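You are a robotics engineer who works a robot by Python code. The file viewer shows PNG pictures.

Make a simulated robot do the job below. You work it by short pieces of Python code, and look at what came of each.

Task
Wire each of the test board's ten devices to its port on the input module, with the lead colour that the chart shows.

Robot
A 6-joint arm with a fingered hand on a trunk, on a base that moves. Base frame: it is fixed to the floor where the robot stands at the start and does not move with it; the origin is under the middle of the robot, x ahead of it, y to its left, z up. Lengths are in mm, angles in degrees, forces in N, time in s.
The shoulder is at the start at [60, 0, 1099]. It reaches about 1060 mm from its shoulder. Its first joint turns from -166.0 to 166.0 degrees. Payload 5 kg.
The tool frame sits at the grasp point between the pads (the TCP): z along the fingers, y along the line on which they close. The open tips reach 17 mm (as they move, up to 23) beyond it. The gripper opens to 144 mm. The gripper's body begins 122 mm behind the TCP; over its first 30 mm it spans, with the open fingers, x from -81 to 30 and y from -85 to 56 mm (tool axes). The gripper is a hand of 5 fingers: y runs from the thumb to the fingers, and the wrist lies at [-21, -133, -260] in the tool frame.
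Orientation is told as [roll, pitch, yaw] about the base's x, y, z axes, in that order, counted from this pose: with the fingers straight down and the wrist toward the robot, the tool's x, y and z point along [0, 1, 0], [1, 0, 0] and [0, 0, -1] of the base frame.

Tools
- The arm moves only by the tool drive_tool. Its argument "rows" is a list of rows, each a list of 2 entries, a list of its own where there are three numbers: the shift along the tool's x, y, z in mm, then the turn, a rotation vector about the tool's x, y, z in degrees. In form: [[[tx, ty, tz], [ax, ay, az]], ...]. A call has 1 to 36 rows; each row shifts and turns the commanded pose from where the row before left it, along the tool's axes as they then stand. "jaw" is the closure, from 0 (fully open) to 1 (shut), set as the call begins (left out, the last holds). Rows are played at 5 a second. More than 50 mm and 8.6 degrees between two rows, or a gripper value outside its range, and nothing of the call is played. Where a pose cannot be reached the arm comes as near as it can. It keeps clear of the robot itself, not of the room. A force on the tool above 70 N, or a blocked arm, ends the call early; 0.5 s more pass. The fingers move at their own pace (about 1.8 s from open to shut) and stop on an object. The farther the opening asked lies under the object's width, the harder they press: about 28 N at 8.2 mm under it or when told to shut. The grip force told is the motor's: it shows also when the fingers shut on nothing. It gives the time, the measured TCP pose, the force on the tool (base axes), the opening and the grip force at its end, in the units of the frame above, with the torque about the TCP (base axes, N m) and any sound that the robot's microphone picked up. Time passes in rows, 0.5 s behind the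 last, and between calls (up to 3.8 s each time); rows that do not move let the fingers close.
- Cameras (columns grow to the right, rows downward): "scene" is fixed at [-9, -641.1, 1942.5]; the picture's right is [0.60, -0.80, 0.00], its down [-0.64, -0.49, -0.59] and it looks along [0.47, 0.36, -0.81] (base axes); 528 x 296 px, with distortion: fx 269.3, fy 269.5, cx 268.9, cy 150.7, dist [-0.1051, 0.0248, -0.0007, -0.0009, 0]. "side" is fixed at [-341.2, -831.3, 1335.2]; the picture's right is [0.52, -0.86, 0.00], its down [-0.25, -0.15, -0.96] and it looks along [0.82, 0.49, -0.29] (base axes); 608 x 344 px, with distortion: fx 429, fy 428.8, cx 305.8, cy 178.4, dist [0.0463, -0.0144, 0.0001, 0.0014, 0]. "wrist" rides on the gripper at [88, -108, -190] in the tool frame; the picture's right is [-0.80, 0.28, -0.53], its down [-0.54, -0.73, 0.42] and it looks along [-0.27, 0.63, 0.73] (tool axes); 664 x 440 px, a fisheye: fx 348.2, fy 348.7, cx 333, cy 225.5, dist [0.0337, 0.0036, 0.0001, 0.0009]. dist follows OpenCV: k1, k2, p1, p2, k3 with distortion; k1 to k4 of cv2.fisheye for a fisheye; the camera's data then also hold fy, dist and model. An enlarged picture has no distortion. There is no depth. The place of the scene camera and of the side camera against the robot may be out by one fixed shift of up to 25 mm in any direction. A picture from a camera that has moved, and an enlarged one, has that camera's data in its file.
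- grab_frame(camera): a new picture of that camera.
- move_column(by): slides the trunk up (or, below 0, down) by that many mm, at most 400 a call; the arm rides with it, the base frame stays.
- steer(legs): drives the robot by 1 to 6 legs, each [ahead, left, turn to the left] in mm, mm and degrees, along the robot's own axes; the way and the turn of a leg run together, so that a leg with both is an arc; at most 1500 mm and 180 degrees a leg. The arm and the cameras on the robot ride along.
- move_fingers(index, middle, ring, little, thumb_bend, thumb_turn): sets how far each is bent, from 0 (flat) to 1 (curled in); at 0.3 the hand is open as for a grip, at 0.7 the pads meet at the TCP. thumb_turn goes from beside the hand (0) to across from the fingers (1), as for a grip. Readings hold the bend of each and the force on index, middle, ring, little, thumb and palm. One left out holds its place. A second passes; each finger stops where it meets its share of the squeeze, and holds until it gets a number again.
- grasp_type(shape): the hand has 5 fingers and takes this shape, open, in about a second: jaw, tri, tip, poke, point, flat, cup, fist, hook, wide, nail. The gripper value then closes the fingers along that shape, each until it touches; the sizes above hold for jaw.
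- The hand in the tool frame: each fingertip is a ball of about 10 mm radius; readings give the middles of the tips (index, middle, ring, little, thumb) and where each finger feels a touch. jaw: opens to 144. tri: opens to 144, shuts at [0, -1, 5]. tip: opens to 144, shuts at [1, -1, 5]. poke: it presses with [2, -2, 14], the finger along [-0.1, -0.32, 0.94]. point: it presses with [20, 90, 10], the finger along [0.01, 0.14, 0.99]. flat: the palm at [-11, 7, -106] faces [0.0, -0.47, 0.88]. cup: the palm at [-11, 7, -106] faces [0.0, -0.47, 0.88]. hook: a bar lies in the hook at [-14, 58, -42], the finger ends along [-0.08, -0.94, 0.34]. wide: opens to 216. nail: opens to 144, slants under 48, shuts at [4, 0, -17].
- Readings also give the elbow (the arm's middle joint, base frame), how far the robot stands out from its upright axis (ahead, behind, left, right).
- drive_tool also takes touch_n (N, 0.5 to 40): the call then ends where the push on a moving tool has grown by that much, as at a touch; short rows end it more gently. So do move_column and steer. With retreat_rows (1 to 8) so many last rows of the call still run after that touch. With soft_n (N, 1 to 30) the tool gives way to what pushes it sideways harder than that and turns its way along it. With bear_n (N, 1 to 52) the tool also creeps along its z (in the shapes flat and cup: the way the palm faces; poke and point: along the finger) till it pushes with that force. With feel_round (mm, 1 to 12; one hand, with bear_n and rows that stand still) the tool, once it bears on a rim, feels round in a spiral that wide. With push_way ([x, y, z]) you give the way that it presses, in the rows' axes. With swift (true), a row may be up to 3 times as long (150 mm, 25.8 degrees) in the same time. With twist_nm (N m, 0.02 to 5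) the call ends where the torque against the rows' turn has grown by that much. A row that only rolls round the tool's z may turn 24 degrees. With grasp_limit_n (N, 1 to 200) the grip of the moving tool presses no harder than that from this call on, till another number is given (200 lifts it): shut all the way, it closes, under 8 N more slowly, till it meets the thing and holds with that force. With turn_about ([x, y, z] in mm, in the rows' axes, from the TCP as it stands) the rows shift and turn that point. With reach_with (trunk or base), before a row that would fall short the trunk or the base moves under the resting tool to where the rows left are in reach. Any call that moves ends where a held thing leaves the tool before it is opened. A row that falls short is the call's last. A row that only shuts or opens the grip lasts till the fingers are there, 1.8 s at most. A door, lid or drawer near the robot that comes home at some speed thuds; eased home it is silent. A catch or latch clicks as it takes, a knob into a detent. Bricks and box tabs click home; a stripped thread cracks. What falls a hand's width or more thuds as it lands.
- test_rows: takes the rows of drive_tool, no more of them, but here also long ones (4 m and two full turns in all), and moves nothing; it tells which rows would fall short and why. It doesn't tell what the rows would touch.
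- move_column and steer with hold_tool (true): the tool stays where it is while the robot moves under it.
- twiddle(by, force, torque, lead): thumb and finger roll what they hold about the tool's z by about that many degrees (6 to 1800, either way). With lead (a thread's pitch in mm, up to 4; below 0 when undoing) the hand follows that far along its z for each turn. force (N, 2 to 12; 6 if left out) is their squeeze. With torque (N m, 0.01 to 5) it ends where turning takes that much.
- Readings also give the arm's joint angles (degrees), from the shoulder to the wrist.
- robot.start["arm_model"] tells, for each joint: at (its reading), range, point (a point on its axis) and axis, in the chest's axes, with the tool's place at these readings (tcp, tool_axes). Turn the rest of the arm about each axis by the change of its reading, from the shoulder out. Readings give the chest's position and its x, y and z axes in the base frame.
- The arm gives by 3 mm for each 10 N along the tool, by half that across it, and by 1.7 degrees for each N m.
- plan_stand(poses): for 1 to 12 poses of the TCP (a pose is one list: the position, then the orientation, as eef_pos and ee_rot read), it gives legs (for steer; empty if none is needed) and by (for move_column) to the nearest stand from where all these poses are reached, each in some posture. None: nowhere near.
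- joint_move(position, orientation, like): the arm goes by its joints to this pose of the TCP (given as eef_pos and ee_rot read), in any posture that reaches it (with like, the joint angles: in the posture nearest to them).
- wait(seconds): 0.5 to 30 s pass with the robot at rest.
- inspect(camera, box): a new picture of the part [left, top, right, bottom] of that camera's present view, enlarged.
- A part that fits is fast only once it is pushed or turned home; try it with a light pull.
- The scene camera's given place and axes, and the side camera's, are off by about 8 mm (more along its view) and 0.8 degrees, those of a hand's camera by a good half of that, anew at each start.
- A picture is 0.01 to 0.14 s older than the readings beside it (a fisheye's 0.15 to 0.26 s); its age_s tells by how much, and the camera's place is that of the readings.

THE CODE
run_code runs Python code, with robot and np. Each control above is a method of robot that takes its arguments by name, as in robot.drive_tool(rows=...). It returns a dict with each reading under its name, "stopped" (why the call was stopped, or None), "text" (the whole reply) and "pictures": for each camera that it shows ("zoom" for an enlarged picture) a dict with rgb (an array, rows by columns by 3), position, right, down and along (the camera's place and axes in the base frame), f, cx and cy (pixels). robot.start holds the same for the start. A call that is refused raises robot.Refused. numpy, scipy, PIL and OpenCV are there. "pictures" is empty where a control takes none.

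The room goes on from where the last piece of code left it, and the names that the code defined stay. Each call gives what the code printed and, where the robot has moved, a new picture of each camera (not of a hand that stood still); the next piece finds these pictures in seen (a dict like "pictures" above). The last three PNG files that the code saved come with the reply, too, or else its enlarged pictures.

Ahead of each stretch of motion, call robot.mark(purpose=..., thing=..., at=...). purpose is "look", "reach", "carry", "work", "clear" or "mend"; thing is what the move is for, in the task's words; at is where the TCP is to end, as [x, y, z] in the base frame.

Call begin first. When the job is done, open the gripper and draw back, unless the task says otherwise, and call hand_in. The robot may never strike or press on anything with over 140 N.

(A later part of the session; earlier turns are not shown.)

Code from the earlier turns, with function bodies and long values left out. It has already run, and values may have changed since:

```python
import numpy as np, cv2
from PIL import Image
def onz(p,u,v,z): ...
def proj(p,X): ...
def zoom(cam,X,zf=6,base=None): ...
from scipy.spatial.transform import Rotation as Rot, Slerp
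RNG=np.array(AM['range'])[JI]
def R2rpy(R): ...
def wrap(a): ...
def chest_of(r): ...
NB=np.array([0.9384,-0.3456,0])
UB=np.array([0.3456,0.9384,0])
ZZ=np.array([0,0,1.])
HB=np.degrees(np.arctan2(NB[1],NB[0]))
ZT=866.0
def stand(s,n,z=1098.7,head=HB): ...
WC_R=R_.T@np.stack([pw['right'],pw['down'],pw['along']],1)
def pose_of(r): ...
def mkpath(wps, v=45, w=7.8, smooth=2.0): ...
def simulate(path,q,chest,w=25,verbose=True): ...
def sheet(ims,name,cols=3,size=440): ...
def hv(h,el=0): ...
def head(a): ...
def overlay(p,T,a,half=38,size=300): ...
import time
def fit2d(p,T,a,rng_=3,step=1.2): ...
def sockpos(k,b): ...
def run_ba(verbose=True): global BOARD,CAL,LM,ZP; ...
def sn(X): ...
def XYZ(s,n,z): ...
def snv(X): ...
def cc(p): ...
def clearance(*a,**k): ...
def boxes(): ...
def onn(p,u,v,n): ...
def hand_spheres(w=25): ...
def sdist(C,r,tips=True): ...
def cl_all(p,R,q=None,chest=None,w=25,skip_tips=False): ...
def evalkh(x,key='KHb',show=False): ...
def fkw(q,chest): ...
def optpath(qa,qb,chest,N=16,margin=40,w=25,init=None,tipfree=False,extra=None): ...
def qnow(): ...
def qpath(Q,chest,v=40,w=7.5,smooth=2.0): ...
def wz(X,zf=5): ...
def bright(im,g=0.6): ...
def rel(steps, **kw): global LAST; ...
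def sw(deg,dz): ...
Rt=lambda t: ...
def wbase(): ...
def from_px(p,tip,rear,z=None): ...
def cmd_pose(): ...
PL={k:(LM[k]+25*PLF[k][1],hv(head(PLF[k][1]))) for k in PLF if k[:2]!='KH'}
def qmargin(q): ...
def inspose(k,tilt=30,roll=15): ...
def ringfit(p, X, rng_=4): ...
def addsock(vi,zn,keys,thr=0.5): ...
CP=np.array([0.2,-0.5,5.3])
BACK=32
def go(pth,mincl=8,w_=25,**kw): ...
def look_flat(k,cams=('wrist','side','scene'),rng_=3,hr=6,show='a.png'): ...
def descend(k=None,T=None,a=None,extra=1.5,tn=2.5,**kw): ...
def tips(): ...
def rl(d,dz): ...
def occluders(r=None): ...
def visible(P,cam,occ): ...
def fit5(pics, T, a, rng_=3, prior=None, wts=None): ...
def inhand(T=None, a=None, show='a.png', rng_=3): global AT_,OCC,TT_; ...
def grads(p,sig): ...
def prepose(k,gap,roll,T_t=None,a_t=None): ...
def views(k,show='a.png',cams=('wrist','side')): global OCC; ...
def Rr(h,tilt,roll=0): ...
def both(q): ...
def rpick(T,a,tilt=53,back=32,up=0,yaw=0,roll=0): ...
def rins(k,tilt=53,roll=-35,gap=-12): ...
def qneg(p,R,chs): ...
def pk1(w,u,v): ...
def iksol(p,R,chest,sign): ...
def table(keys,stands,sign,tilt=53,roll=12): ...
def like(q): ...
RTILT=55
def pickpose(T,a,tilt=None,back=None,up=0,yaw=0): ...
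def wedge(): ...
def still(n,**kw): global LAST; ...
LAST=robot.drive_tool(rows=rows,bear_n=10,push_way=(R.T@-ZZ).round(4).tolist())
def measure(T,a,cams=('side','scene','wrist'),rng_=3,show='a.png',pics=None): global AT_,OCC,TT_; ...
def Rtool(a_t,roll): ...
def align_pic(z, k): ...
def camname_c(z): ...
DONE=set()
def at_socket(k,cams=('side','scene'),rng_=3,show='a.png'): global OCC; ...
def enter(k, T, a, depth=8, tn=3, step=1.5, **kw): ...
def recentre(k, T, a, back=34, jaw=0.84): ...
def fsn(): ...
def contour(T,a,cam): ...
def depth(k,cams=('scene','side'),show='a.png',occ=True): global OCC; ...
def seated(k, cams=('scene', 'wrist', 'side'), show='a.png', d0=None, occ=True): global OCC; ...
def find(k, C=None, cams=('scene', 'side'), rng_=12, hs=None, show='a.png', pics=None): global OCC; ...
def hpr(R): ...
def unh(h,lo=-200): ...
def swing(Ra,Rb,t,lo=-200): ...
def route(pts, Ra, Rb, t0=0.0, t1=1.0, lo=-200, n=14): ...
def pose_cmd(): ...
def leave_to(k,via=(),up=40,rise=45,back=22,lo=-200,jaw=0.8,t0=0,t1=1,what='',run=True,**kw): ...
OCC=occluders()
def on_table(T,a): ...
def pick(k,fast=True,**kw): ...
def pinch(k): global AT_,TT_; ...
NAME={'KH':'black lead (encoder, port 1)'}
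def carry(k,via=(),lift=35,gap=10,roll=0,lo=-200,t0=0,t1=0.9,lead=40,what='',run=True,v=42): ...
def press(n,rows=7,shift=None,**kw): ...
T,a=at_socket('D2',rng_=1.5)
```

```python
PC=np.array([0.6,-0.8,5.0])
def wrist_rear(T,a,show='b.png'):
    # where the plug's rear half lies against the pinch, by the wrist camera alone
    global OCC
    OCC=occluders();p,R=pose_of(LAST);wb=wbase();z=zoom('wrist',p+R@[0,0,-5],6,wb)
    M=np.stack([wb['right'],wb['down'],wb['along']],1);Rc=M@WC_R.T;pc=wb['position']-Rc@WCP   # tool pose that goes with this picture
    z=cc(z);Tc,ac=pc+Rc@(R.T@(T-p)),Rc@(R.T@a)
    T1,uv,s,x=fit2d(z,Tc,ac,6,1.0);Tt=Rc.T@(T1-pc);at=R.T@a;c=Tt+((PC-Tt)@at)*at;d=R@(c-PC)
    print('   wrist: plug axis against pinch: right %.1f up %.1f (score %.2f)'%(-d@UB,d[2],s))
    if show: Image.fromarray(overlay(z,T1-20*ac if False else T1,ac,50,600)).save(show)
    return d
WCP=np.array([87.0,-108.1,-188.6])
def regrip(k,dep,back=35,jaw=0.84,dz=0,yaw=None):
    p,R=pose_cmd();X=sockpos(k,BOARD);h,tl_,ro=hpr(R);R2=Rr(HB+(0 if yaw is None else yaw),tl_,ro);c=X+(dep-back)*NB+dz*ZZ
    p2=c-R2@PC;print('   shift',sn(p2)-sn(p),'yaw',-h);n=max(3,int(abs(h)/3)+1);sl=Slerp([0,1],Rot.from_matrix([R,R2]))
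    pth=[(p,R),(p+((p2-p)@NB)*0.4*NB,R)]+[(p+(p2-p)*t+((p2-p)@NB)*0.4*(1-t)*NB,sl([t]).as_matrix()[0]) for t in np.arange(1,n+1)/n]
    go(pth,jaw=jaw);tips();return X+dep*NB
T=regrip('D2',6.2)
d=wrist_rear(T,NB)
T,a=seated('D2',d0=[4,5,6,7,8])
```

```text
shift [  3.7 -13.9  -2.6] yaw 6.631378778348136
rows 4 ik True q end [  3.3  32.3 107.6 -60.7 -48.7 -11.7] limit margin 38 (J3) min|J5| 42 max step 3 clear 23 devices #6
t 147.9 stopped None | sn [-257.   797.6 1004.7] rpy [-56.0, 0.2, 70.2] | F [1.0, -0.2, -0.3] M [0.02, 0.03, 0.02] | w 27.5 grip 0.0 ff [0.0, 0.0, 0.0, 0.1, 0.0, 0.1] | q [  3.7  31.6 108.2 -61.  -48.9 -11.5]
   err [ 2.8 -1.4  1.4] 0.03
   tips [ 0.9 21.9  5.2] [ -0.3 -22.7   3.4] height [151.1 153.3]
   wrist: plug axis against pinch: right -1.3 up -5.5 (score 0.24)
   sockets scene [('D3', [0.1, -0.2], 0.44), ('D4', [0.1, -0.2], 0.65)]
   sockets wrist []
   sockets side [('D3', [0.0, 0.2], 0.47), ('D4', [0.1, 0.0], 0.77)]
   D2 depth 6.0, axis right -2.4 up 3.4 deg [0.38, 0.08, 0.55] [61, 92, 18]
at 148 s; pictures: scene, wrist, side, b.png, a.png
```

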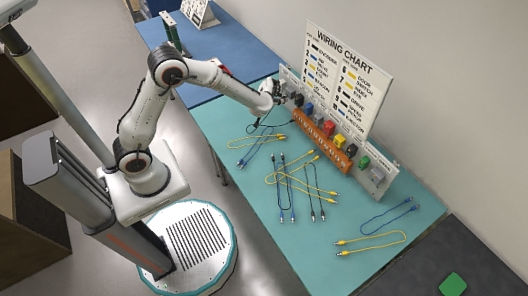

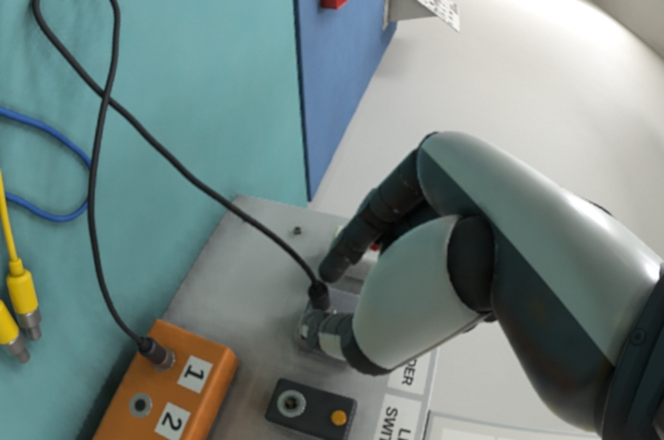

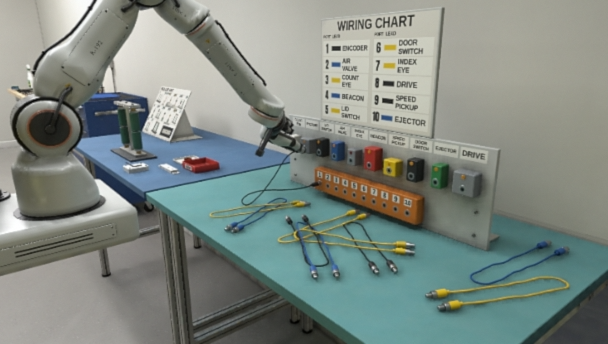

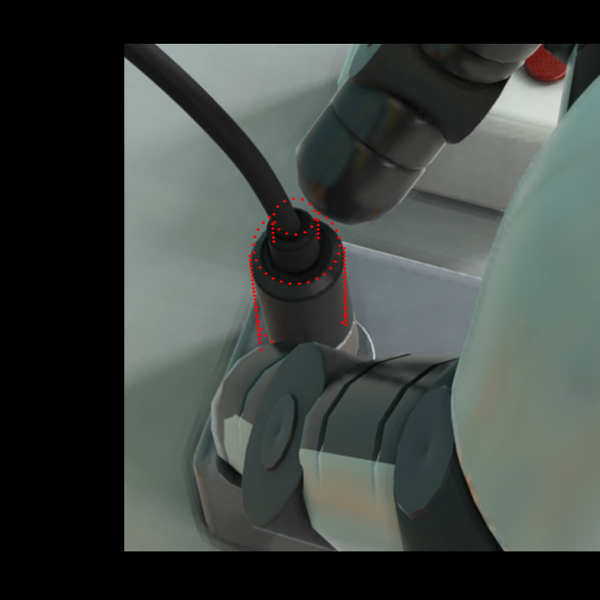

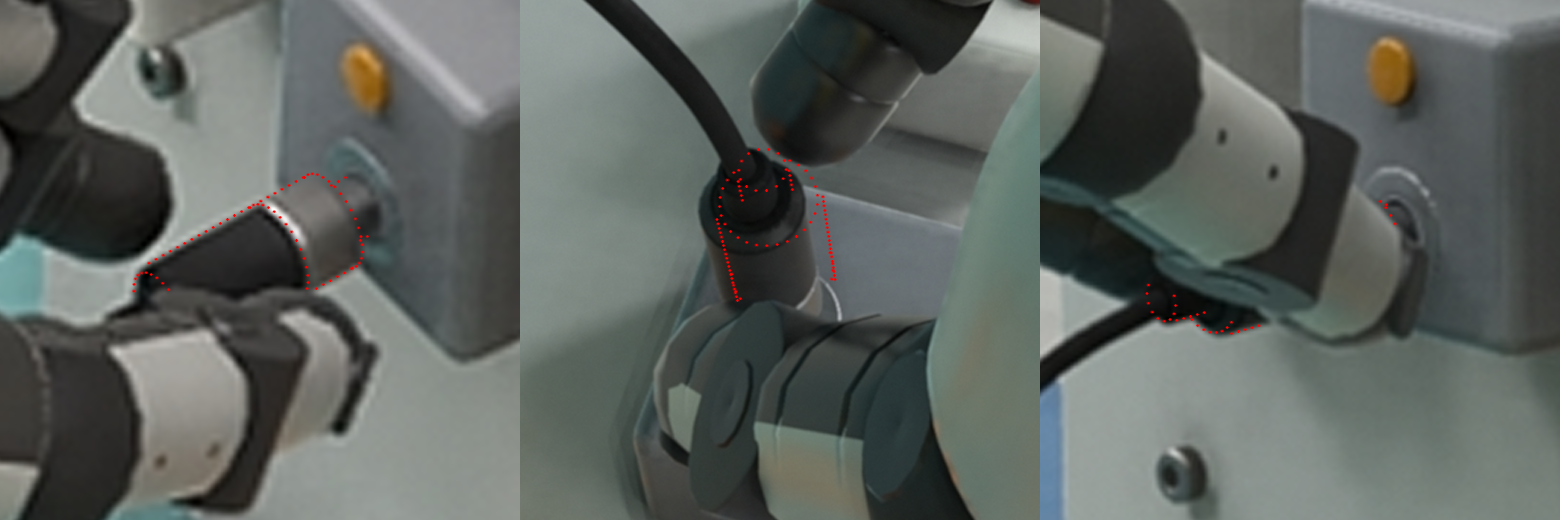

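```python
def tr_tips(rows):
    t=robot.test_rows(rows=rows);k=[k for k in t if k.startswith('fingertips')]
    return np.array(t[k[0]],float) if k else None
def cmd_exact():
    # commanded pose, from dry runs that move nothing
    Z=[0,0,0];L=900
    M=np.stack([(tr_tips([[list(L*e),Z]])-tr_tips([[list(-L*e),Z]])).mean(0)/(2*L) for e in np.eye(3)],1)
    U,_,Vt=np.linalg.svd(M);R=U@Vt;f=np.array(LAST['fingertips']);ps=[]
    for d in (-0.375,-0.125,0.125,0.375):
        ps.append((tr_tips([[list(R.T@np.full(3,d)),Z]])-d-f@R.T))
    ps=np.mean(ps,0);return ps.mean(0),R,ps.std(0)
t0=time.time();pc_,Rc_,sd=cmd_exact();p,R=pose_of(LAST);print(time.time()-t0,'cmd',sn(pc_),R2rpy(Rc_).round(2).tolist(),'spread',sd,'read',sn(p),LAST['ee_rot'])
wb=wbase();M=np.stack([wb['right'],wb['down'],wb['along']],1);print('cam in cmd frame',Rc_.T@(wb['position']-pc_),np.degrees(Rot.from_matrix(WC_R.T@Rc_.T@M).as_rotvec()).round(2).tolist())
```

```text
3.582134485244751 cmd [-259.6  798.  1003.5] [-56.02, 0.11, 69.97] spread [0.4 0.3 0.3] read [-257.   797.6 1004.7] [-56.0, 0.2, 70.2]
cam in cmd frame [  87.3 -110.7 -189.4] [0.13, 0.08, 0.03]
at 148 s; pictures: scene, wrist, side
```

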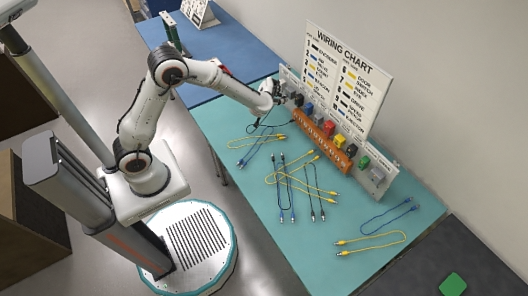

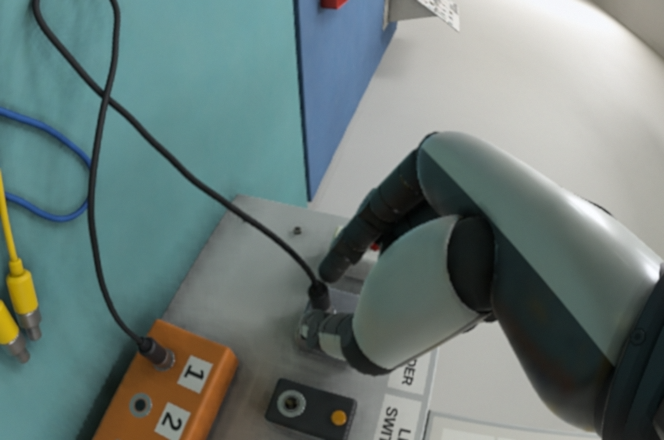

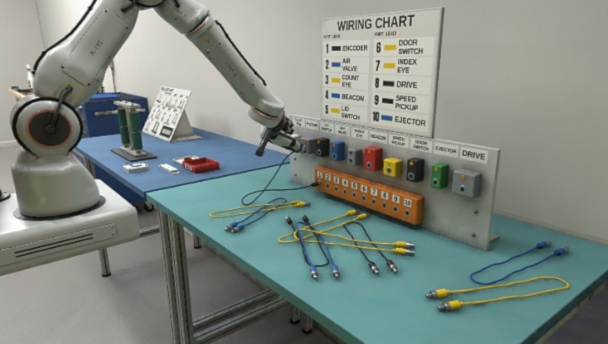

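```python
d=-3.6*ZZ+1.3*UB
rel([d/2,d/2]);d_=wrist_rear(T,a,None)
still(2,jaw=1.0,grasp_limit_n=28);wedge();print('F',fsn())
s=press(22,shift=1.6*ZZ+1.0*UB)
```

```text
t 148.6 stopped None | sn [-260.3  797.1 1000.6] rpy [-55.8, 0.3, 70.0] | F [-0.6, -0.1, 0.2] M [-0.01, -0.03, -0.01] | w 26.6 grip 0.0 ff [0.1, 0.1, 0.0, 0.0, 0.1, 0.0] | q [  3.4  32.  108.3 -60.1 -48.7 -12.3]
   wrist: plug axis against pinch: right 1.2 up -1.8 (score 0.36)
t 150.5 stopped None | sn [-260.2  797.2 1000.6] rpy [-55.8, 0.3, 70.0] | F [1.5, 0.3, -0.4] M [0.01, 0.0, -0.02] | w 11.5 grip 27.8 ff [24.9, 0.0, 0.0, 0.0, 24.7, 0.1] | q [  3.4  32.  108.3 -60.2 -48.7 -12.3]
   touch [[1.6, 4.2, 5.8], None, None, None, [0.9, -9.6, 3.6]]
   touch-tip [-0.6 -7.3  1.8] [0.4 8.1 0.3] tips apart 29.3
F [-0.8  1.3 -0.4]
t 152.2 stopped None | sn [-263.1  805.1 1001.9] rpy [-55.6, 0.3, 70.1] | F [-14.2, 5.1, 0.6] M [0.03, 0.06, -0.03] | w 12.0 grip 27.6 ff [28.1, 0.0, 0.1, 0.0, 28.4, 0.0] | q [  3.1  32.9 106.3 -61.8 -48.  -10.3]
    heard snap
   touch [[2.7, 4.0, 5.3], None, None, None, [2.4, -10.9, 1.9]]
   touch-tip [ 0.6 -5.2  0.3] [ 0.7  6.9 -0.6] tips apart 27.1
   F [  0.  -15.1   0.6] advance [-2.8  7.9  1.3] heard snap
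at 152 s; pictures: scene, wrist, side, 386_zoom.png
```

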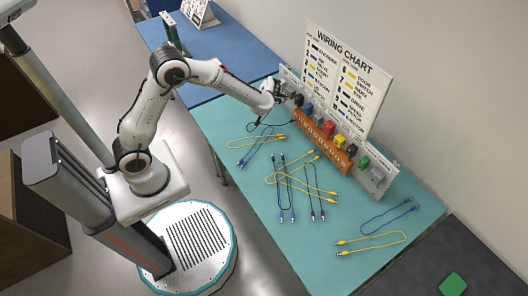

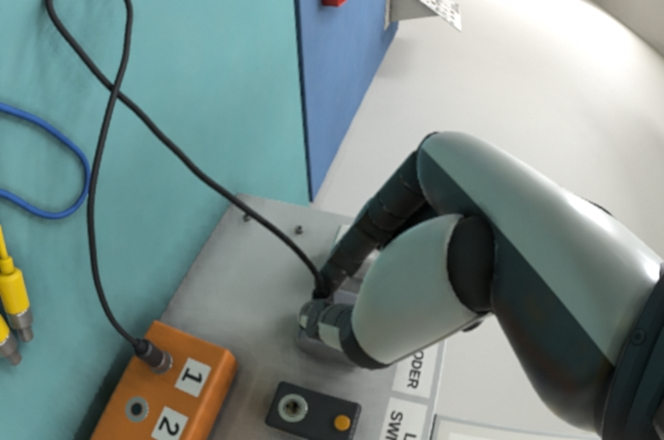

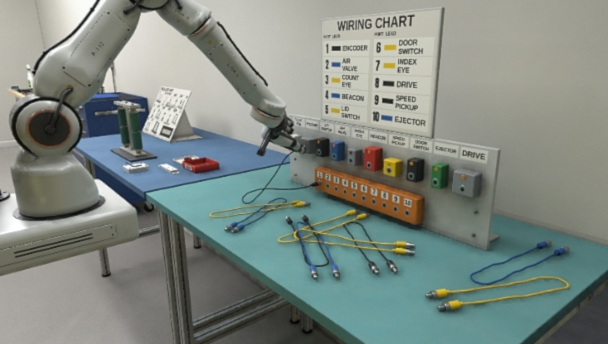

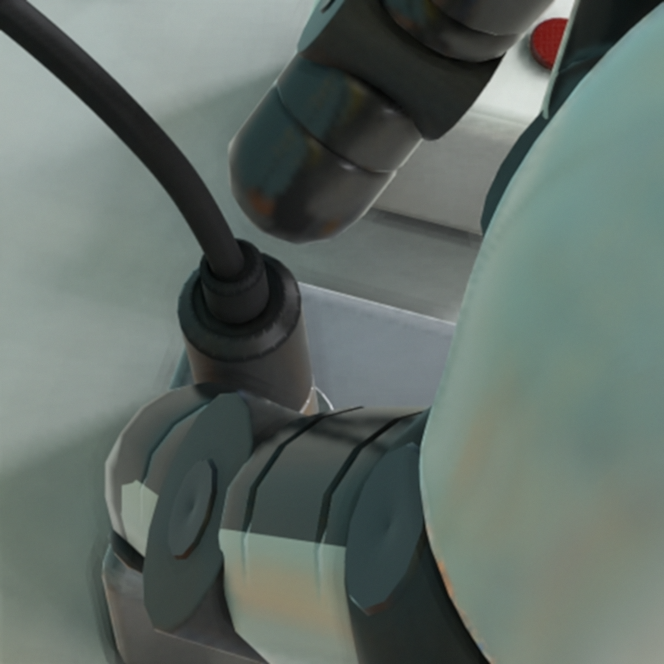

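```python
def pull(k):
    p0_,_=pose_of(LAST);d=(-fsn()[1]+5)/1.9;n=max(2,int(np.ceil(d/4)))
    rel([-d/n*NB]*n+[0*NB]*2);F=fsn();mv=sn(pose_of(LAST)[0])-sn(p0_);ok=F[1]>2.5
    print('   pull',F,'moved',mv,'HOLDS' if ok else 'CHECK')
    if ok: DONE.add(k)
    return ok
def overview(s=-100,n=650,zf=3,name='a.png'):
    z=zoom('scene',XYZ(s,n,ZT+30),zf);z2=zoom('side',XYZ(s,n,ZT+50),zf*0.85)
    sheet([z['rgb'],z2['rgb']],name,1,1100);return cc(z),cc(z2)
pull('D2');ov=overview(-180,620,3.3)
```

```text
t 153.2 stopped None | sn [-260.2  804.3 1002.4] rpy [-56.0, 0.2, 70.1] | F [4.4, -1.5, -0.7] M [0.05, 0.0, 0.04] | w 11.4 grip 27.4 ff [25.6, 0.0, 0.0, 0.0, 24.3, 0.1] | q [  3.3  32.5 107.2 -60.8 -48.5 -11.5]
   touch [[0.8, 3.6, 4.8], None, None, None, [2.2, -11.5, 3.2]]
   pull [-0.1  4.6 -0.7] moved [ 2.8 -0.8  0.5] HOLDS
at 153 s; pictures: scene, wrist, side, a.png
```

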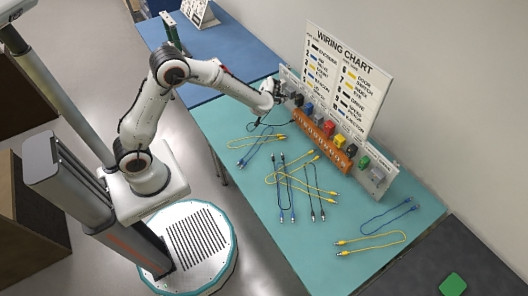

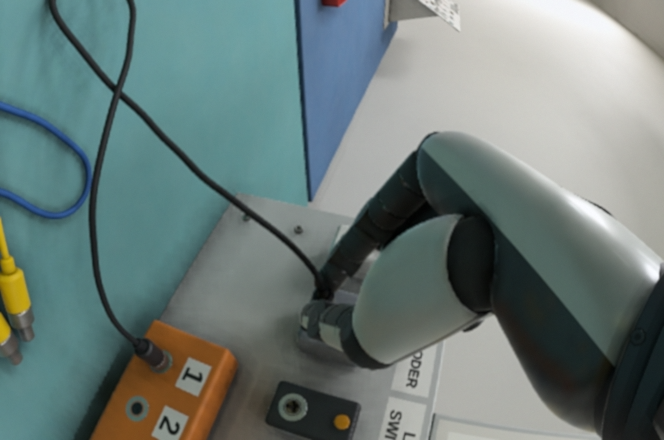

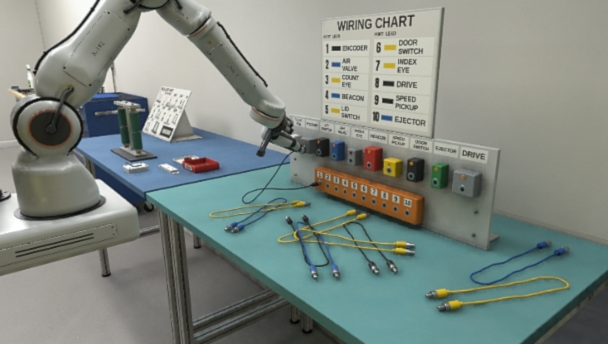

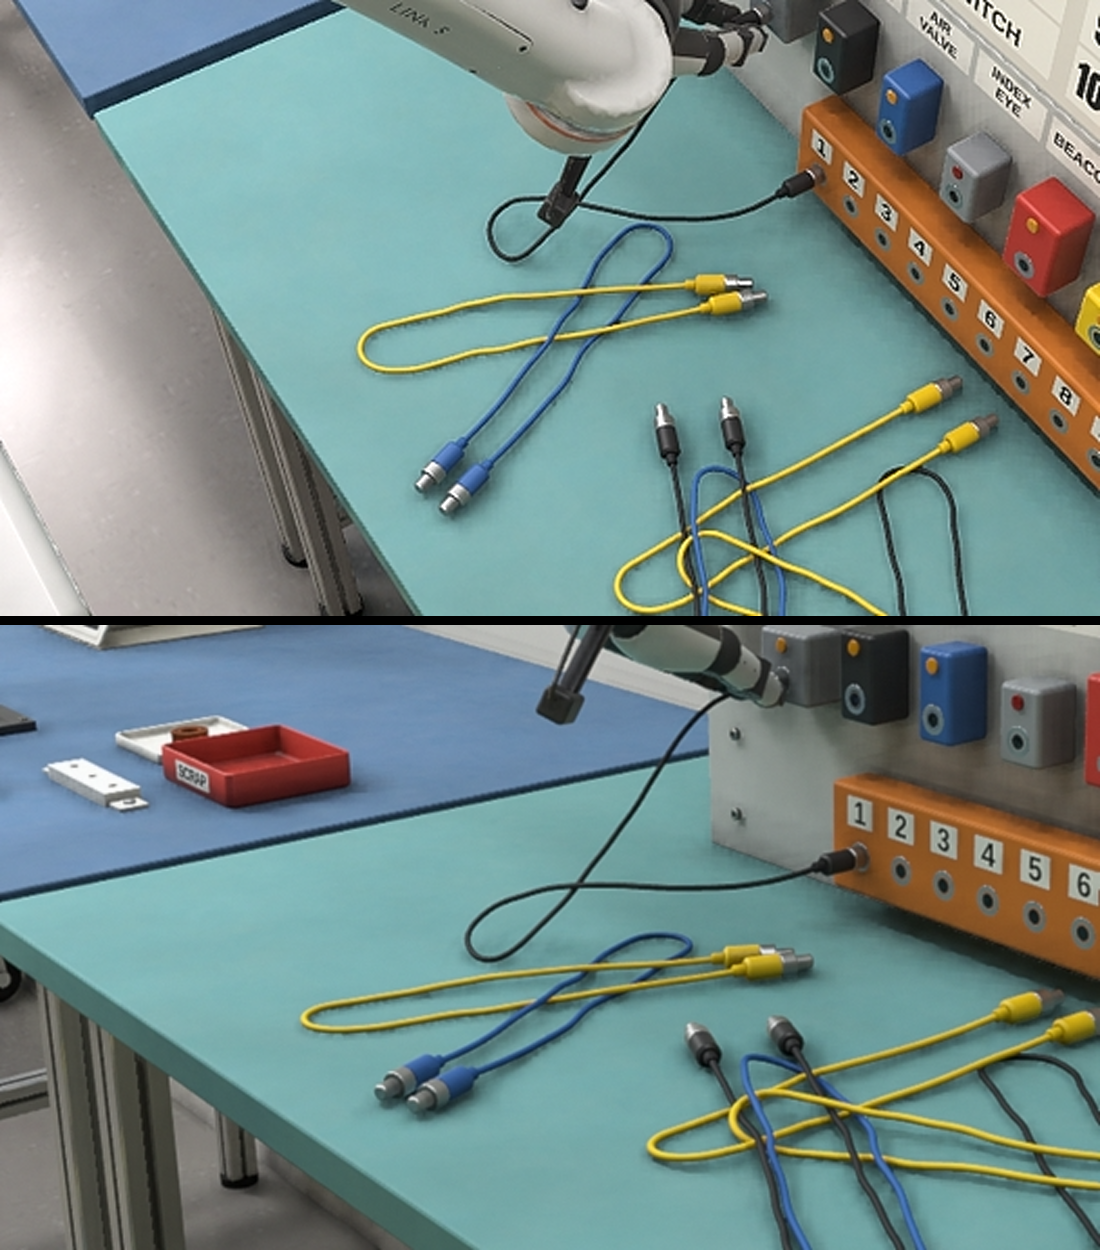

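```python
print(NAME)
overview(-100,600,3)
```

```text
{'KH': 'black lead (encoder, port 1)'}
at 153 s; pictures: a.png
```

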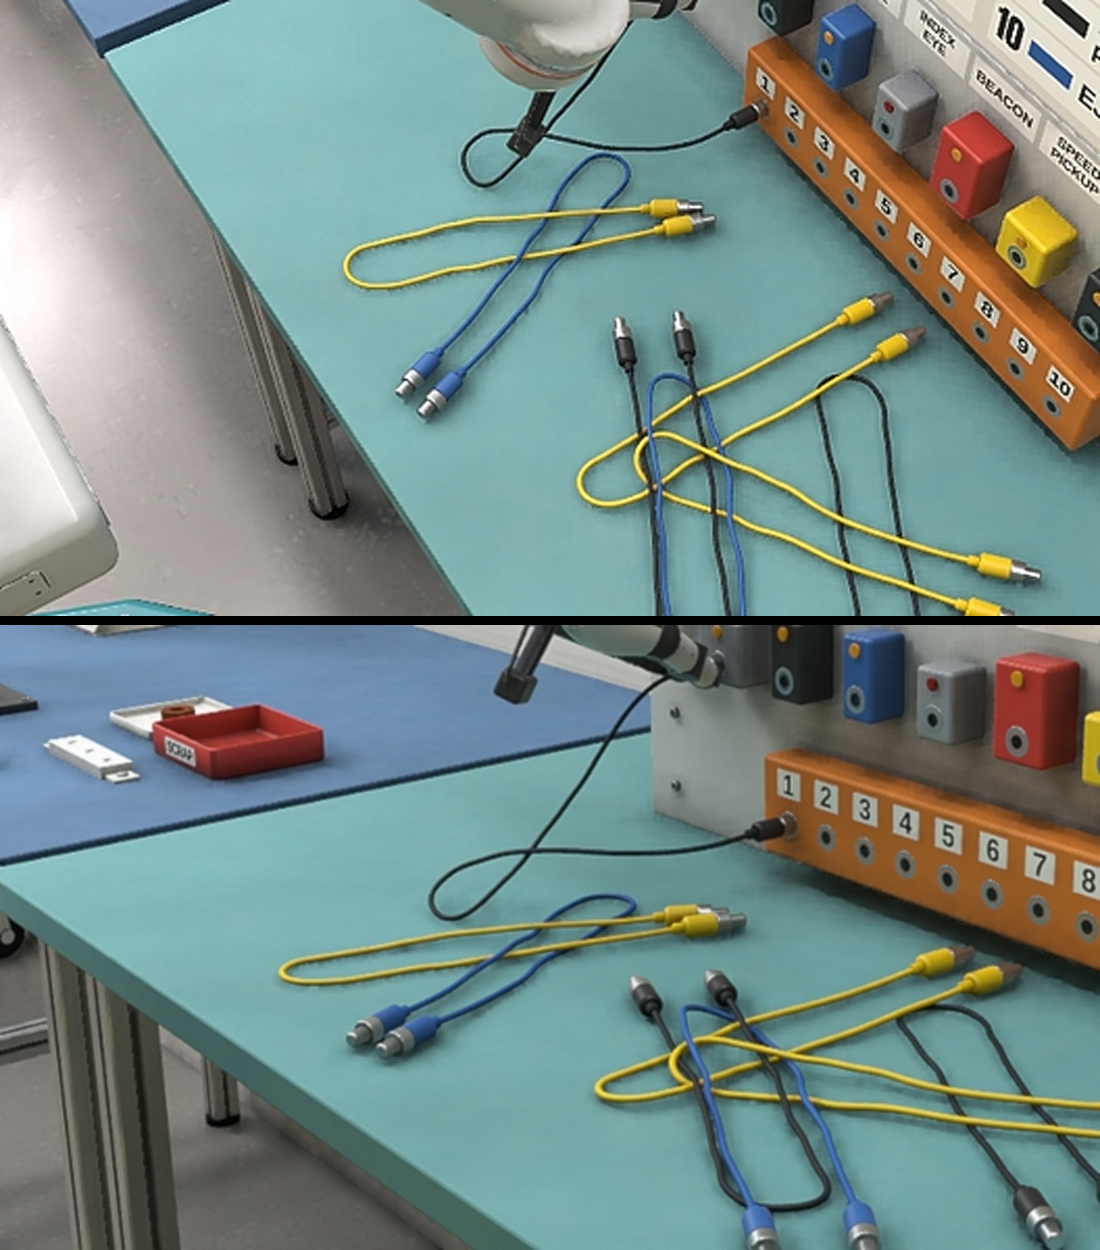

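```python
print({k:(sn(v[0]).round(),round(wrap(head(v[1])-HB))) for k,v in PL.items()})
zs=cc(zoom('scene',XYZ(-150,730,ZP),6));zd=cc(zoom('side',XYZ(-150,730,ZP),6))
zs2=cc(zoom('scene',XYZ(-190,610,ZP),6));zd2=cc(zoom('side',XYZ(-190,610,ZP),6))
print(zs['rgb'].shape,zd['rgb'].shape)
sheet([zs['rgb'],zd['rgb'],zs2['rgb'],zd2['rgb']],'a.png',2,800)
```

```text
{'YLa': (array([-162.,  752.,  858.]), -33), 'YLb': (array([-124.,  745.,  858.]), -20), 'BLa': (array([-121.,  441.,  858.]), -161), 'BLb': (array([-91., 445., 858.]), -161), 'KAa': (array([-83., 624., 858.]), 63), 'KAb': (array([-63., 667., 858.]), 64), 'YMa': (array([ 16., 819., 858.]), -2), 'YMb': (array([ 58., 819., 858.]), -1), 'YXa': (array([272., 749., 858.]), -50), 'YXb': (array([296., 717., 858.]), -53), 'BMa': (array([237., 461., 858.]), -120), 'BMb': (array([263., 499., 858.]), -126), 'KBa': (array([307., 576., 858.]), -119), 'KBb': (array([327., 613., 858.]), -120), 'YRa': (array([425., 582., 858.]), 157), 'YRb': (array([463., 566., 858.]), 157), 'BRa': (array([ 468., 1018.,  858.]), -8), 'BRb': (array([ 509., 1013.,  858.]), -7), 'KHb': (array([-352.,  699.,  858.]), -30), 'KHa': (array([-510.,  717.,  857.]), 74)}
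(296, 528, 3) (346, 608, 3)
at 153 s; pictures: a.png
```

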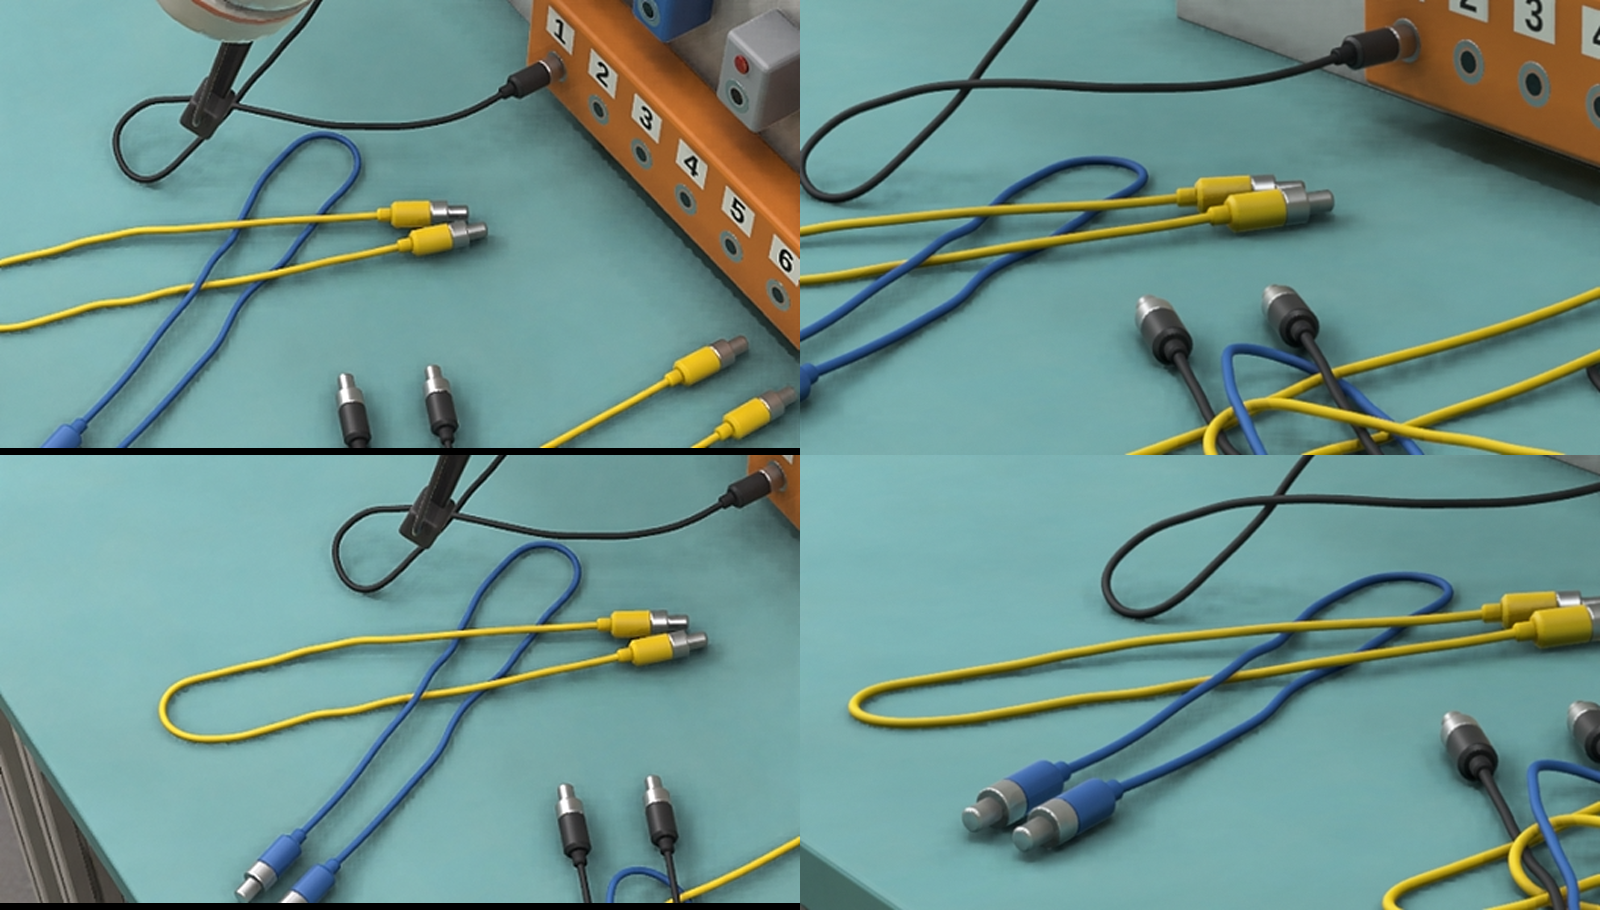

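```python
k_=528/800
def cpt(z,u,v): return onz(z,u*z['rgb'].shape[1]/800,v*z['rgb'].shape[1]/800,ZP)
ca=cpt(zs,422,214);cb=cpt(zs,443,238);print(sn(ca),sn(cb))
i1=find('YLa',C=ca,rng_=5,hs=np.arange(-60,0,6),show=None);i2=find('YLb',C=cb,rng_=5,hs=np.arange(-50,0,6),show=None)
i3=find('BLa',rng_=8,hs=np.arange(-180,-140,6),show=None);i4=find('BLb',rng_=8,hs=np.arange(-180,-140,6),show=None)
sheet(i1+i2+i3+i4,'a.png',4,380)
print(RTILT,BACK,CP,PC)
```

```text
[-156.1  722.8  857.4] [-135.   722.8  857.4]
  YLa tip [-142.5  745.7  857.4] heading -32.5 score 0.57
  YLb tip [-127.4  746.5  857.4] heading -21.8 score 0.59
  BLa tip [-117.9  440.4  857.5] heading -158.6 score 0.52
  BLb tip [-92.3 445.5 857.5] heading -160.2 score 0.54
55 32 [ 0.2 -0.5  5.3] [ 0.6 -0.8  5. ]
at 153 s; pictures: a.png
```

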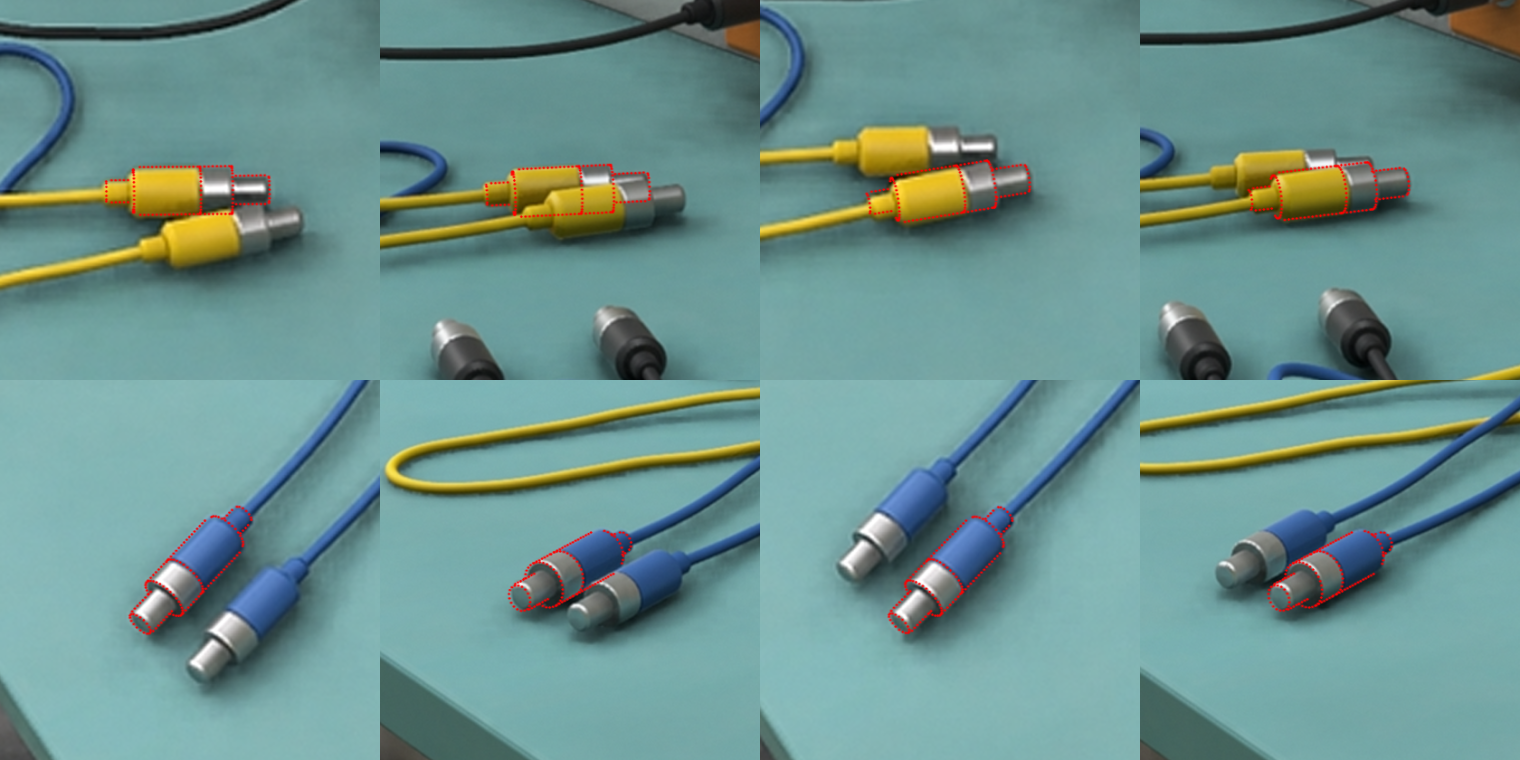

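```python
print(RNG.T, qnow(), sn(chest_of(LAST)[0]))
def tab2(items,stands):
    for st in stands:
        chs=stand(st[0],st[1],st[2],HB+(st[3] if len(st)>3 else 0));out=[]
        for nm,(p,R) in items:
            q=iksol(p,R,chs,-1)
            out.append(nm+' none' if q is None else nm+' [%d %d %d|%d %d %d]%s c%d'%(*q,'!' if qmargin(q)<8 or abs(q[4])<22 else '',clearance(p,R,q,chs,12,True)[0]))
        print(st,' '.join(out))
items=[('BLb',pickpose(*PL['BLb'])),('BLb+12',pickpose(*PL['BLb'],yaw=12)),('BLb-12',pickpose(*PL['BLb'],yaw=-12)),('P2',rins('P2',55,10)),('YLa',pickpose(*PL['YLa'])),('D1',rins('D1',55,0))]
tab2(items,[(-160,19,1176),(-160,19,1120),(-260,19,1176),(-360,19,1176),(-260,-60,1176),(-160,-60,1176),(-60,19,1176),(-360,80,1176)])
```

```text
[[-164.  -84.    2. -164. -164. -172.]
 [ 164.  118.  147.  164.  164.  172.]] [  3.3  32.5 107.2 -60.8 -48.5 -11.6] [-160.    22.7 1177.3]
(-160, 19, 1176) BLb [-14 54 93|170 -105 -56]! c24 BLb+12 [-18 50 101|160 -97 -59]! c24 BLb-12 [-10 57 86|-178 -112 -51]! c24 P2 [18 51 95|-60 -69 -5] c31 YLa [0 41 125|2 -59 -46] c24 D1 [-4 33 105|-57 -42 -12] c34
(-160, 19, 1120) BLb [-14 47 96|173 -109 -56]! c24 BLb+12 [-18 43 103|162 -101 -61]! c24 BLb-12 [-10 50 89|-176 -117 -51]! c24 P2 [18 45 97|-63 -68 0] c31 YLa [0 31 128|0 -52 -46] c24 D1 [-4 27 104|-66 -39 -2] c34
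(-260, 19, 1176) BLb [-4 52 97|159 -97 -61]! c24 BLb+12 [-7 48 105|147 -89 -63] c24 BLb-12 [0 56 89|170 -106 -58]! c24 P2 [27 56 86|-68 -75 2] c31 YLa [14 42 123|-14 -59 -41] c24 D1 [6 33 104|-65 -50 -6] c34
(-360, 19, 1176) BLb [6 52 97|148 -92 -67] c24 BLb+12 [3 48 106|135 -84 -67] c24 BLb-12 [9 56 87|160 -101 -64]! c24 P2 [35 62 72|-75 -82 12] c31 YLa [27 44 117|-30 -58 -35] c24 D1 [16 35 100|-73 -58 0] c34
(-260, -60, 1176) BLb [-3 61 78|163 -106 -65]! c24 BLb+12 [-6 56 89|151 -95 -69] c24 BLb-12 [0 66 68|175 -117 -59]! c24 P2 [24 65 66|-72 -73 12] c31 YLa [12 47 109|-17 -50 -39] c24 D1 [5 43 87|-74 -48 4] c34
(-160, -60, 1176) BLb [-12 62 74|174 -114 -59]! c24 BLb+12 [-16 58 84|162 -103 -64]! c24 BLb-12 [-9 67 65|-173 -125 -51]! c24 P2 [16 60 77|-65 -66 4] c31 YLa [0 46 111|-2 -49 -46] c24 D1 [-3 43 87|-69 -39 0] c34
(-60, 19, 1176) BLb [-24 57 85|-176 -114 -50]! c24 BLb+12 [-28 54 92|173 -106 -55]! c24 BLb-12 [-19 60 80|-166 -121 -43]! c24 P2 [8 49 100|-50 -64 -12] c31 YLa [-13 41 123|18 -57 -51] c24 D1 [-14 35 101|-49 -33 -17] c34
(-360, 80, 1176) BLb [6 47 109|144 -87 -63] c24 BLb+12 [4 44 117|131 -81 -61] c24 BLb-12 [10 50 100|155 -95 -62] c24 P2 [39 56 85|-74 -84 5] c31 YLa [31 41 126|-30 -64 -38] c24 D1 [18 29 112|-70 -60 -6] c34
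at 153 s; pictures: none, as the robot has not moved
```

```python
def topview(s,n,half=110,z=None,cam='scene',px=4,pic=None):
    z=ZT+6 if z is None else z
    pic=pic or cc(zoom(cam,XYZ(s,n,z),float(np.clip(620/half,1.5,6))))
    g=np.arange(-half,half,1/px);S,N=np.meshgrid(s+g,n-g)
    P=XYZ(0,0,z)+S.reshape(-1,1)*(-UB)+N.reshape(-1,1)*NB
    uv=proj(pic,P).astype(np.float32).reshape(len(g),len(g),2)
    im=cv2.remap(np.ascontiguousarray(pic['rgb']),uv[...,0],uv[...,1],cv2.INTER_CUBIC)
    def topx(X): v=snv(X)[0] if np.ndim(snv(X))>1 else snv(X);return int(round((v[0]-s+half)*px)),int(round((n+half-v[1])*px))
    for t in np.arange(np.ceil((s-half)/50)*50,s+half,50): u=int((t-s+half)*px);cv2.line(im,(u,0),(u,10),(255,255,255),1);cv2.putText(im,'%d'%t,(u-15,24),0,0.45,(255,255,255),1)
    for t in np.arange(np.ceil((n-half)/50)*50,n+half,50): v=int((n+half-t)*px);cv2.line(im,(0,v),(10,v),(255,255,255),1);cv2.putText(im,'%d'%t,(12,v+5),0,0.45,(255,255,255),1)
    return im,topx
print(sn(XYZ(10,20,30)),snv(XYZ(10,20,30)),XYZ(0,0,0))
im,tp=topview(-170,700,110)
T,a=PL['YLa'];r_=np.cross(a,ZZ)
for x,y in [(-62,13),(-52,26),(-32,22)]:
    for dy,col in((0,(255,0,0)),(-48,(255,255,255))): cv2.circle(im,tp(T+x*a+(y+dy)*r_),40,col,1)
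Image.fromarray(im).save('a.png')
```

```text
[10. 20. 30.] [[10. 20. 30.]] [-14.8 -41.2   0. ]
at 153 s; pictures: a.png
```

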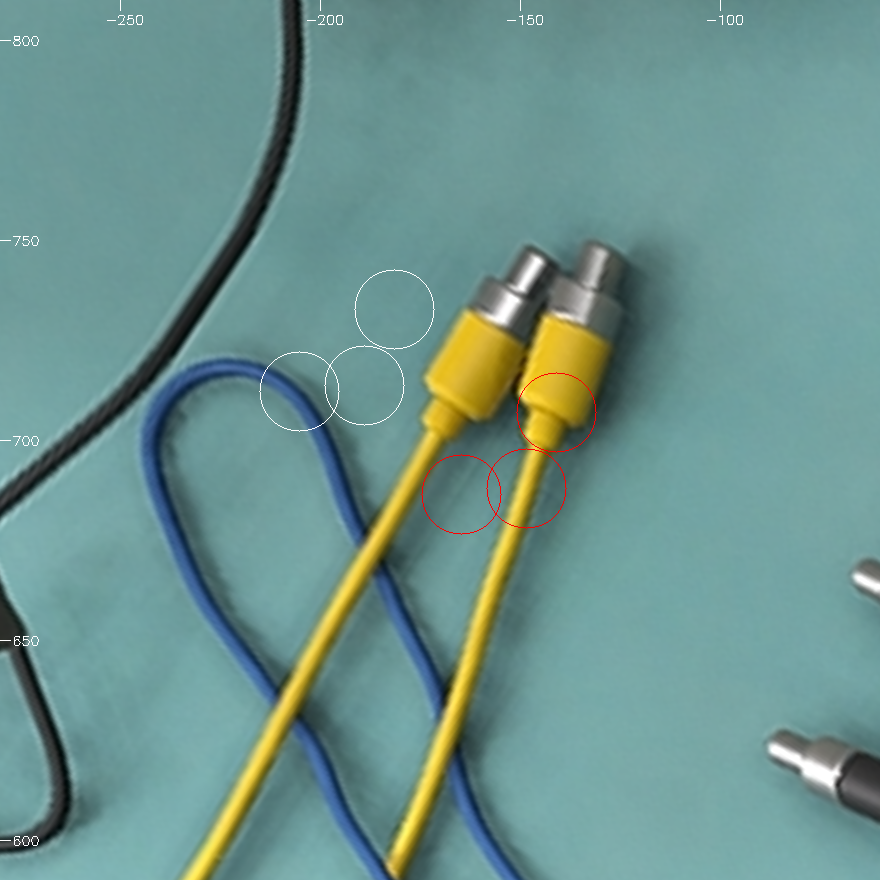

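```python
NAME.update({'YL':'yellow lead (count eye, port 3)','BL':'blue lead (air valve, port 2)'})
def offpose(k,x=None,y=0,up=0,**kw):
    T,a=PL[k];p,R=pickpose(T,a,back=None if x is None else -x,up=up,**kw);return p+y*np.cross(hv(head(a)),ZZ),R
def leave_to(k,via=(),up=40,rise=45,back=22,lo=-200,jaw=0.8,t0=0,t1=1,what='',run=True,x=None,y=0,**kw):
    p,R=pose_cmd();pg,Rg_=offpose(k,x,y,up,**kw);p1=p+rise*ZZ-back*NB
    wps=[(p,R),(p+6*ZZ-3*NB,R,5),(p1,R,22)]+route([p1]+list(via)+[pg+[0,0,28]],R,Rg_,t0,t1,lo)[1:]+[(pg,Rg_,20)]
    pth=mkpath(wps,45,8.0,2)
    if not run: return pth
    robot.mark(purpose='reach',thing=(what or NAME.get(k[:2],k))+' plug',at=pickpose(*PL[k],**kw)[0].round().tolist())
    return go(pth,jaw=jaw)
pth=leave_to('YLa',via=[XYZ(-185,735,1030)],x=-60,y=-12,run=False);simulate(pth,qnow(),chest_of(LAST));print(np.array([sn(p) for p,R in pth]).round())
```

```text
rows 12 ik True q end [ -3.3  33.3 131.4   6.2 -56.9 -48.2] limit margin 15 (J3) min|J5| 43 max step 18 clear 39 devices #6
[[-260.  802. 1003.]
 [-260.  801. 1004.]
 [-260.  799. 1008.]
 [-260.  794. 1020.]
 [-258.  785. 1035.]
 [-242.  770. 1042.]
 [-212.  751. 1036.]
 [-192.  734. 1019.]
 [-186.  719.  987.]
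 [-187.  706.  950.]
 [-187.  699.  922.]
 [-187.  698.  907.]
 [-187.  698.  902.]]
at 153 s; pictures: none, as the robot has not moved
```

```python
leave_to('YLa',via=[XYZ(-185,735,1030)],x=-60,y=-12);tips()
i1=find('YLa',rng_=4,hs=np.arange(-44,-20,4),show=None)
z=zoom('side',XYZ(-215,720,900),4);w=wbase()
sheet([i1[0],i1[1],z['rgb'],w['rgb']],'a.png',2,700)
```

```text
rows 12 ik True q end [ -3.3  33.3 131.4   6.2 -56.9 -48.2] limit margin 15 (J3) min|J5| 43 max step 18 clear 39 devices #6
t 156.0 stopped None | sn [-189.3  697.9  901.1] rpy [-54.9, -1.5, 37.6] | F [0.0, -0.5, 0.9] M [-0.02, -0.03, 0.02] | w 30.2 grip 0.1 ff [0.0, 0.1, 0.0, 0.0, 0.0, 0.1] | q [ -3.5  33.4 131.2   6.6 -56.7 -48.2]
   err [-1.8 -0.3 -1.3] 0.14
   tips [ 0.1 25.3  6.4] [  0.  -26.    4.2] height [48.1 48.1]
  YLa tip [-142.5  745.4  857.4] heading -32.5 score 0.57
at 156 s; pictures: scene, wrist, side, a.png
```

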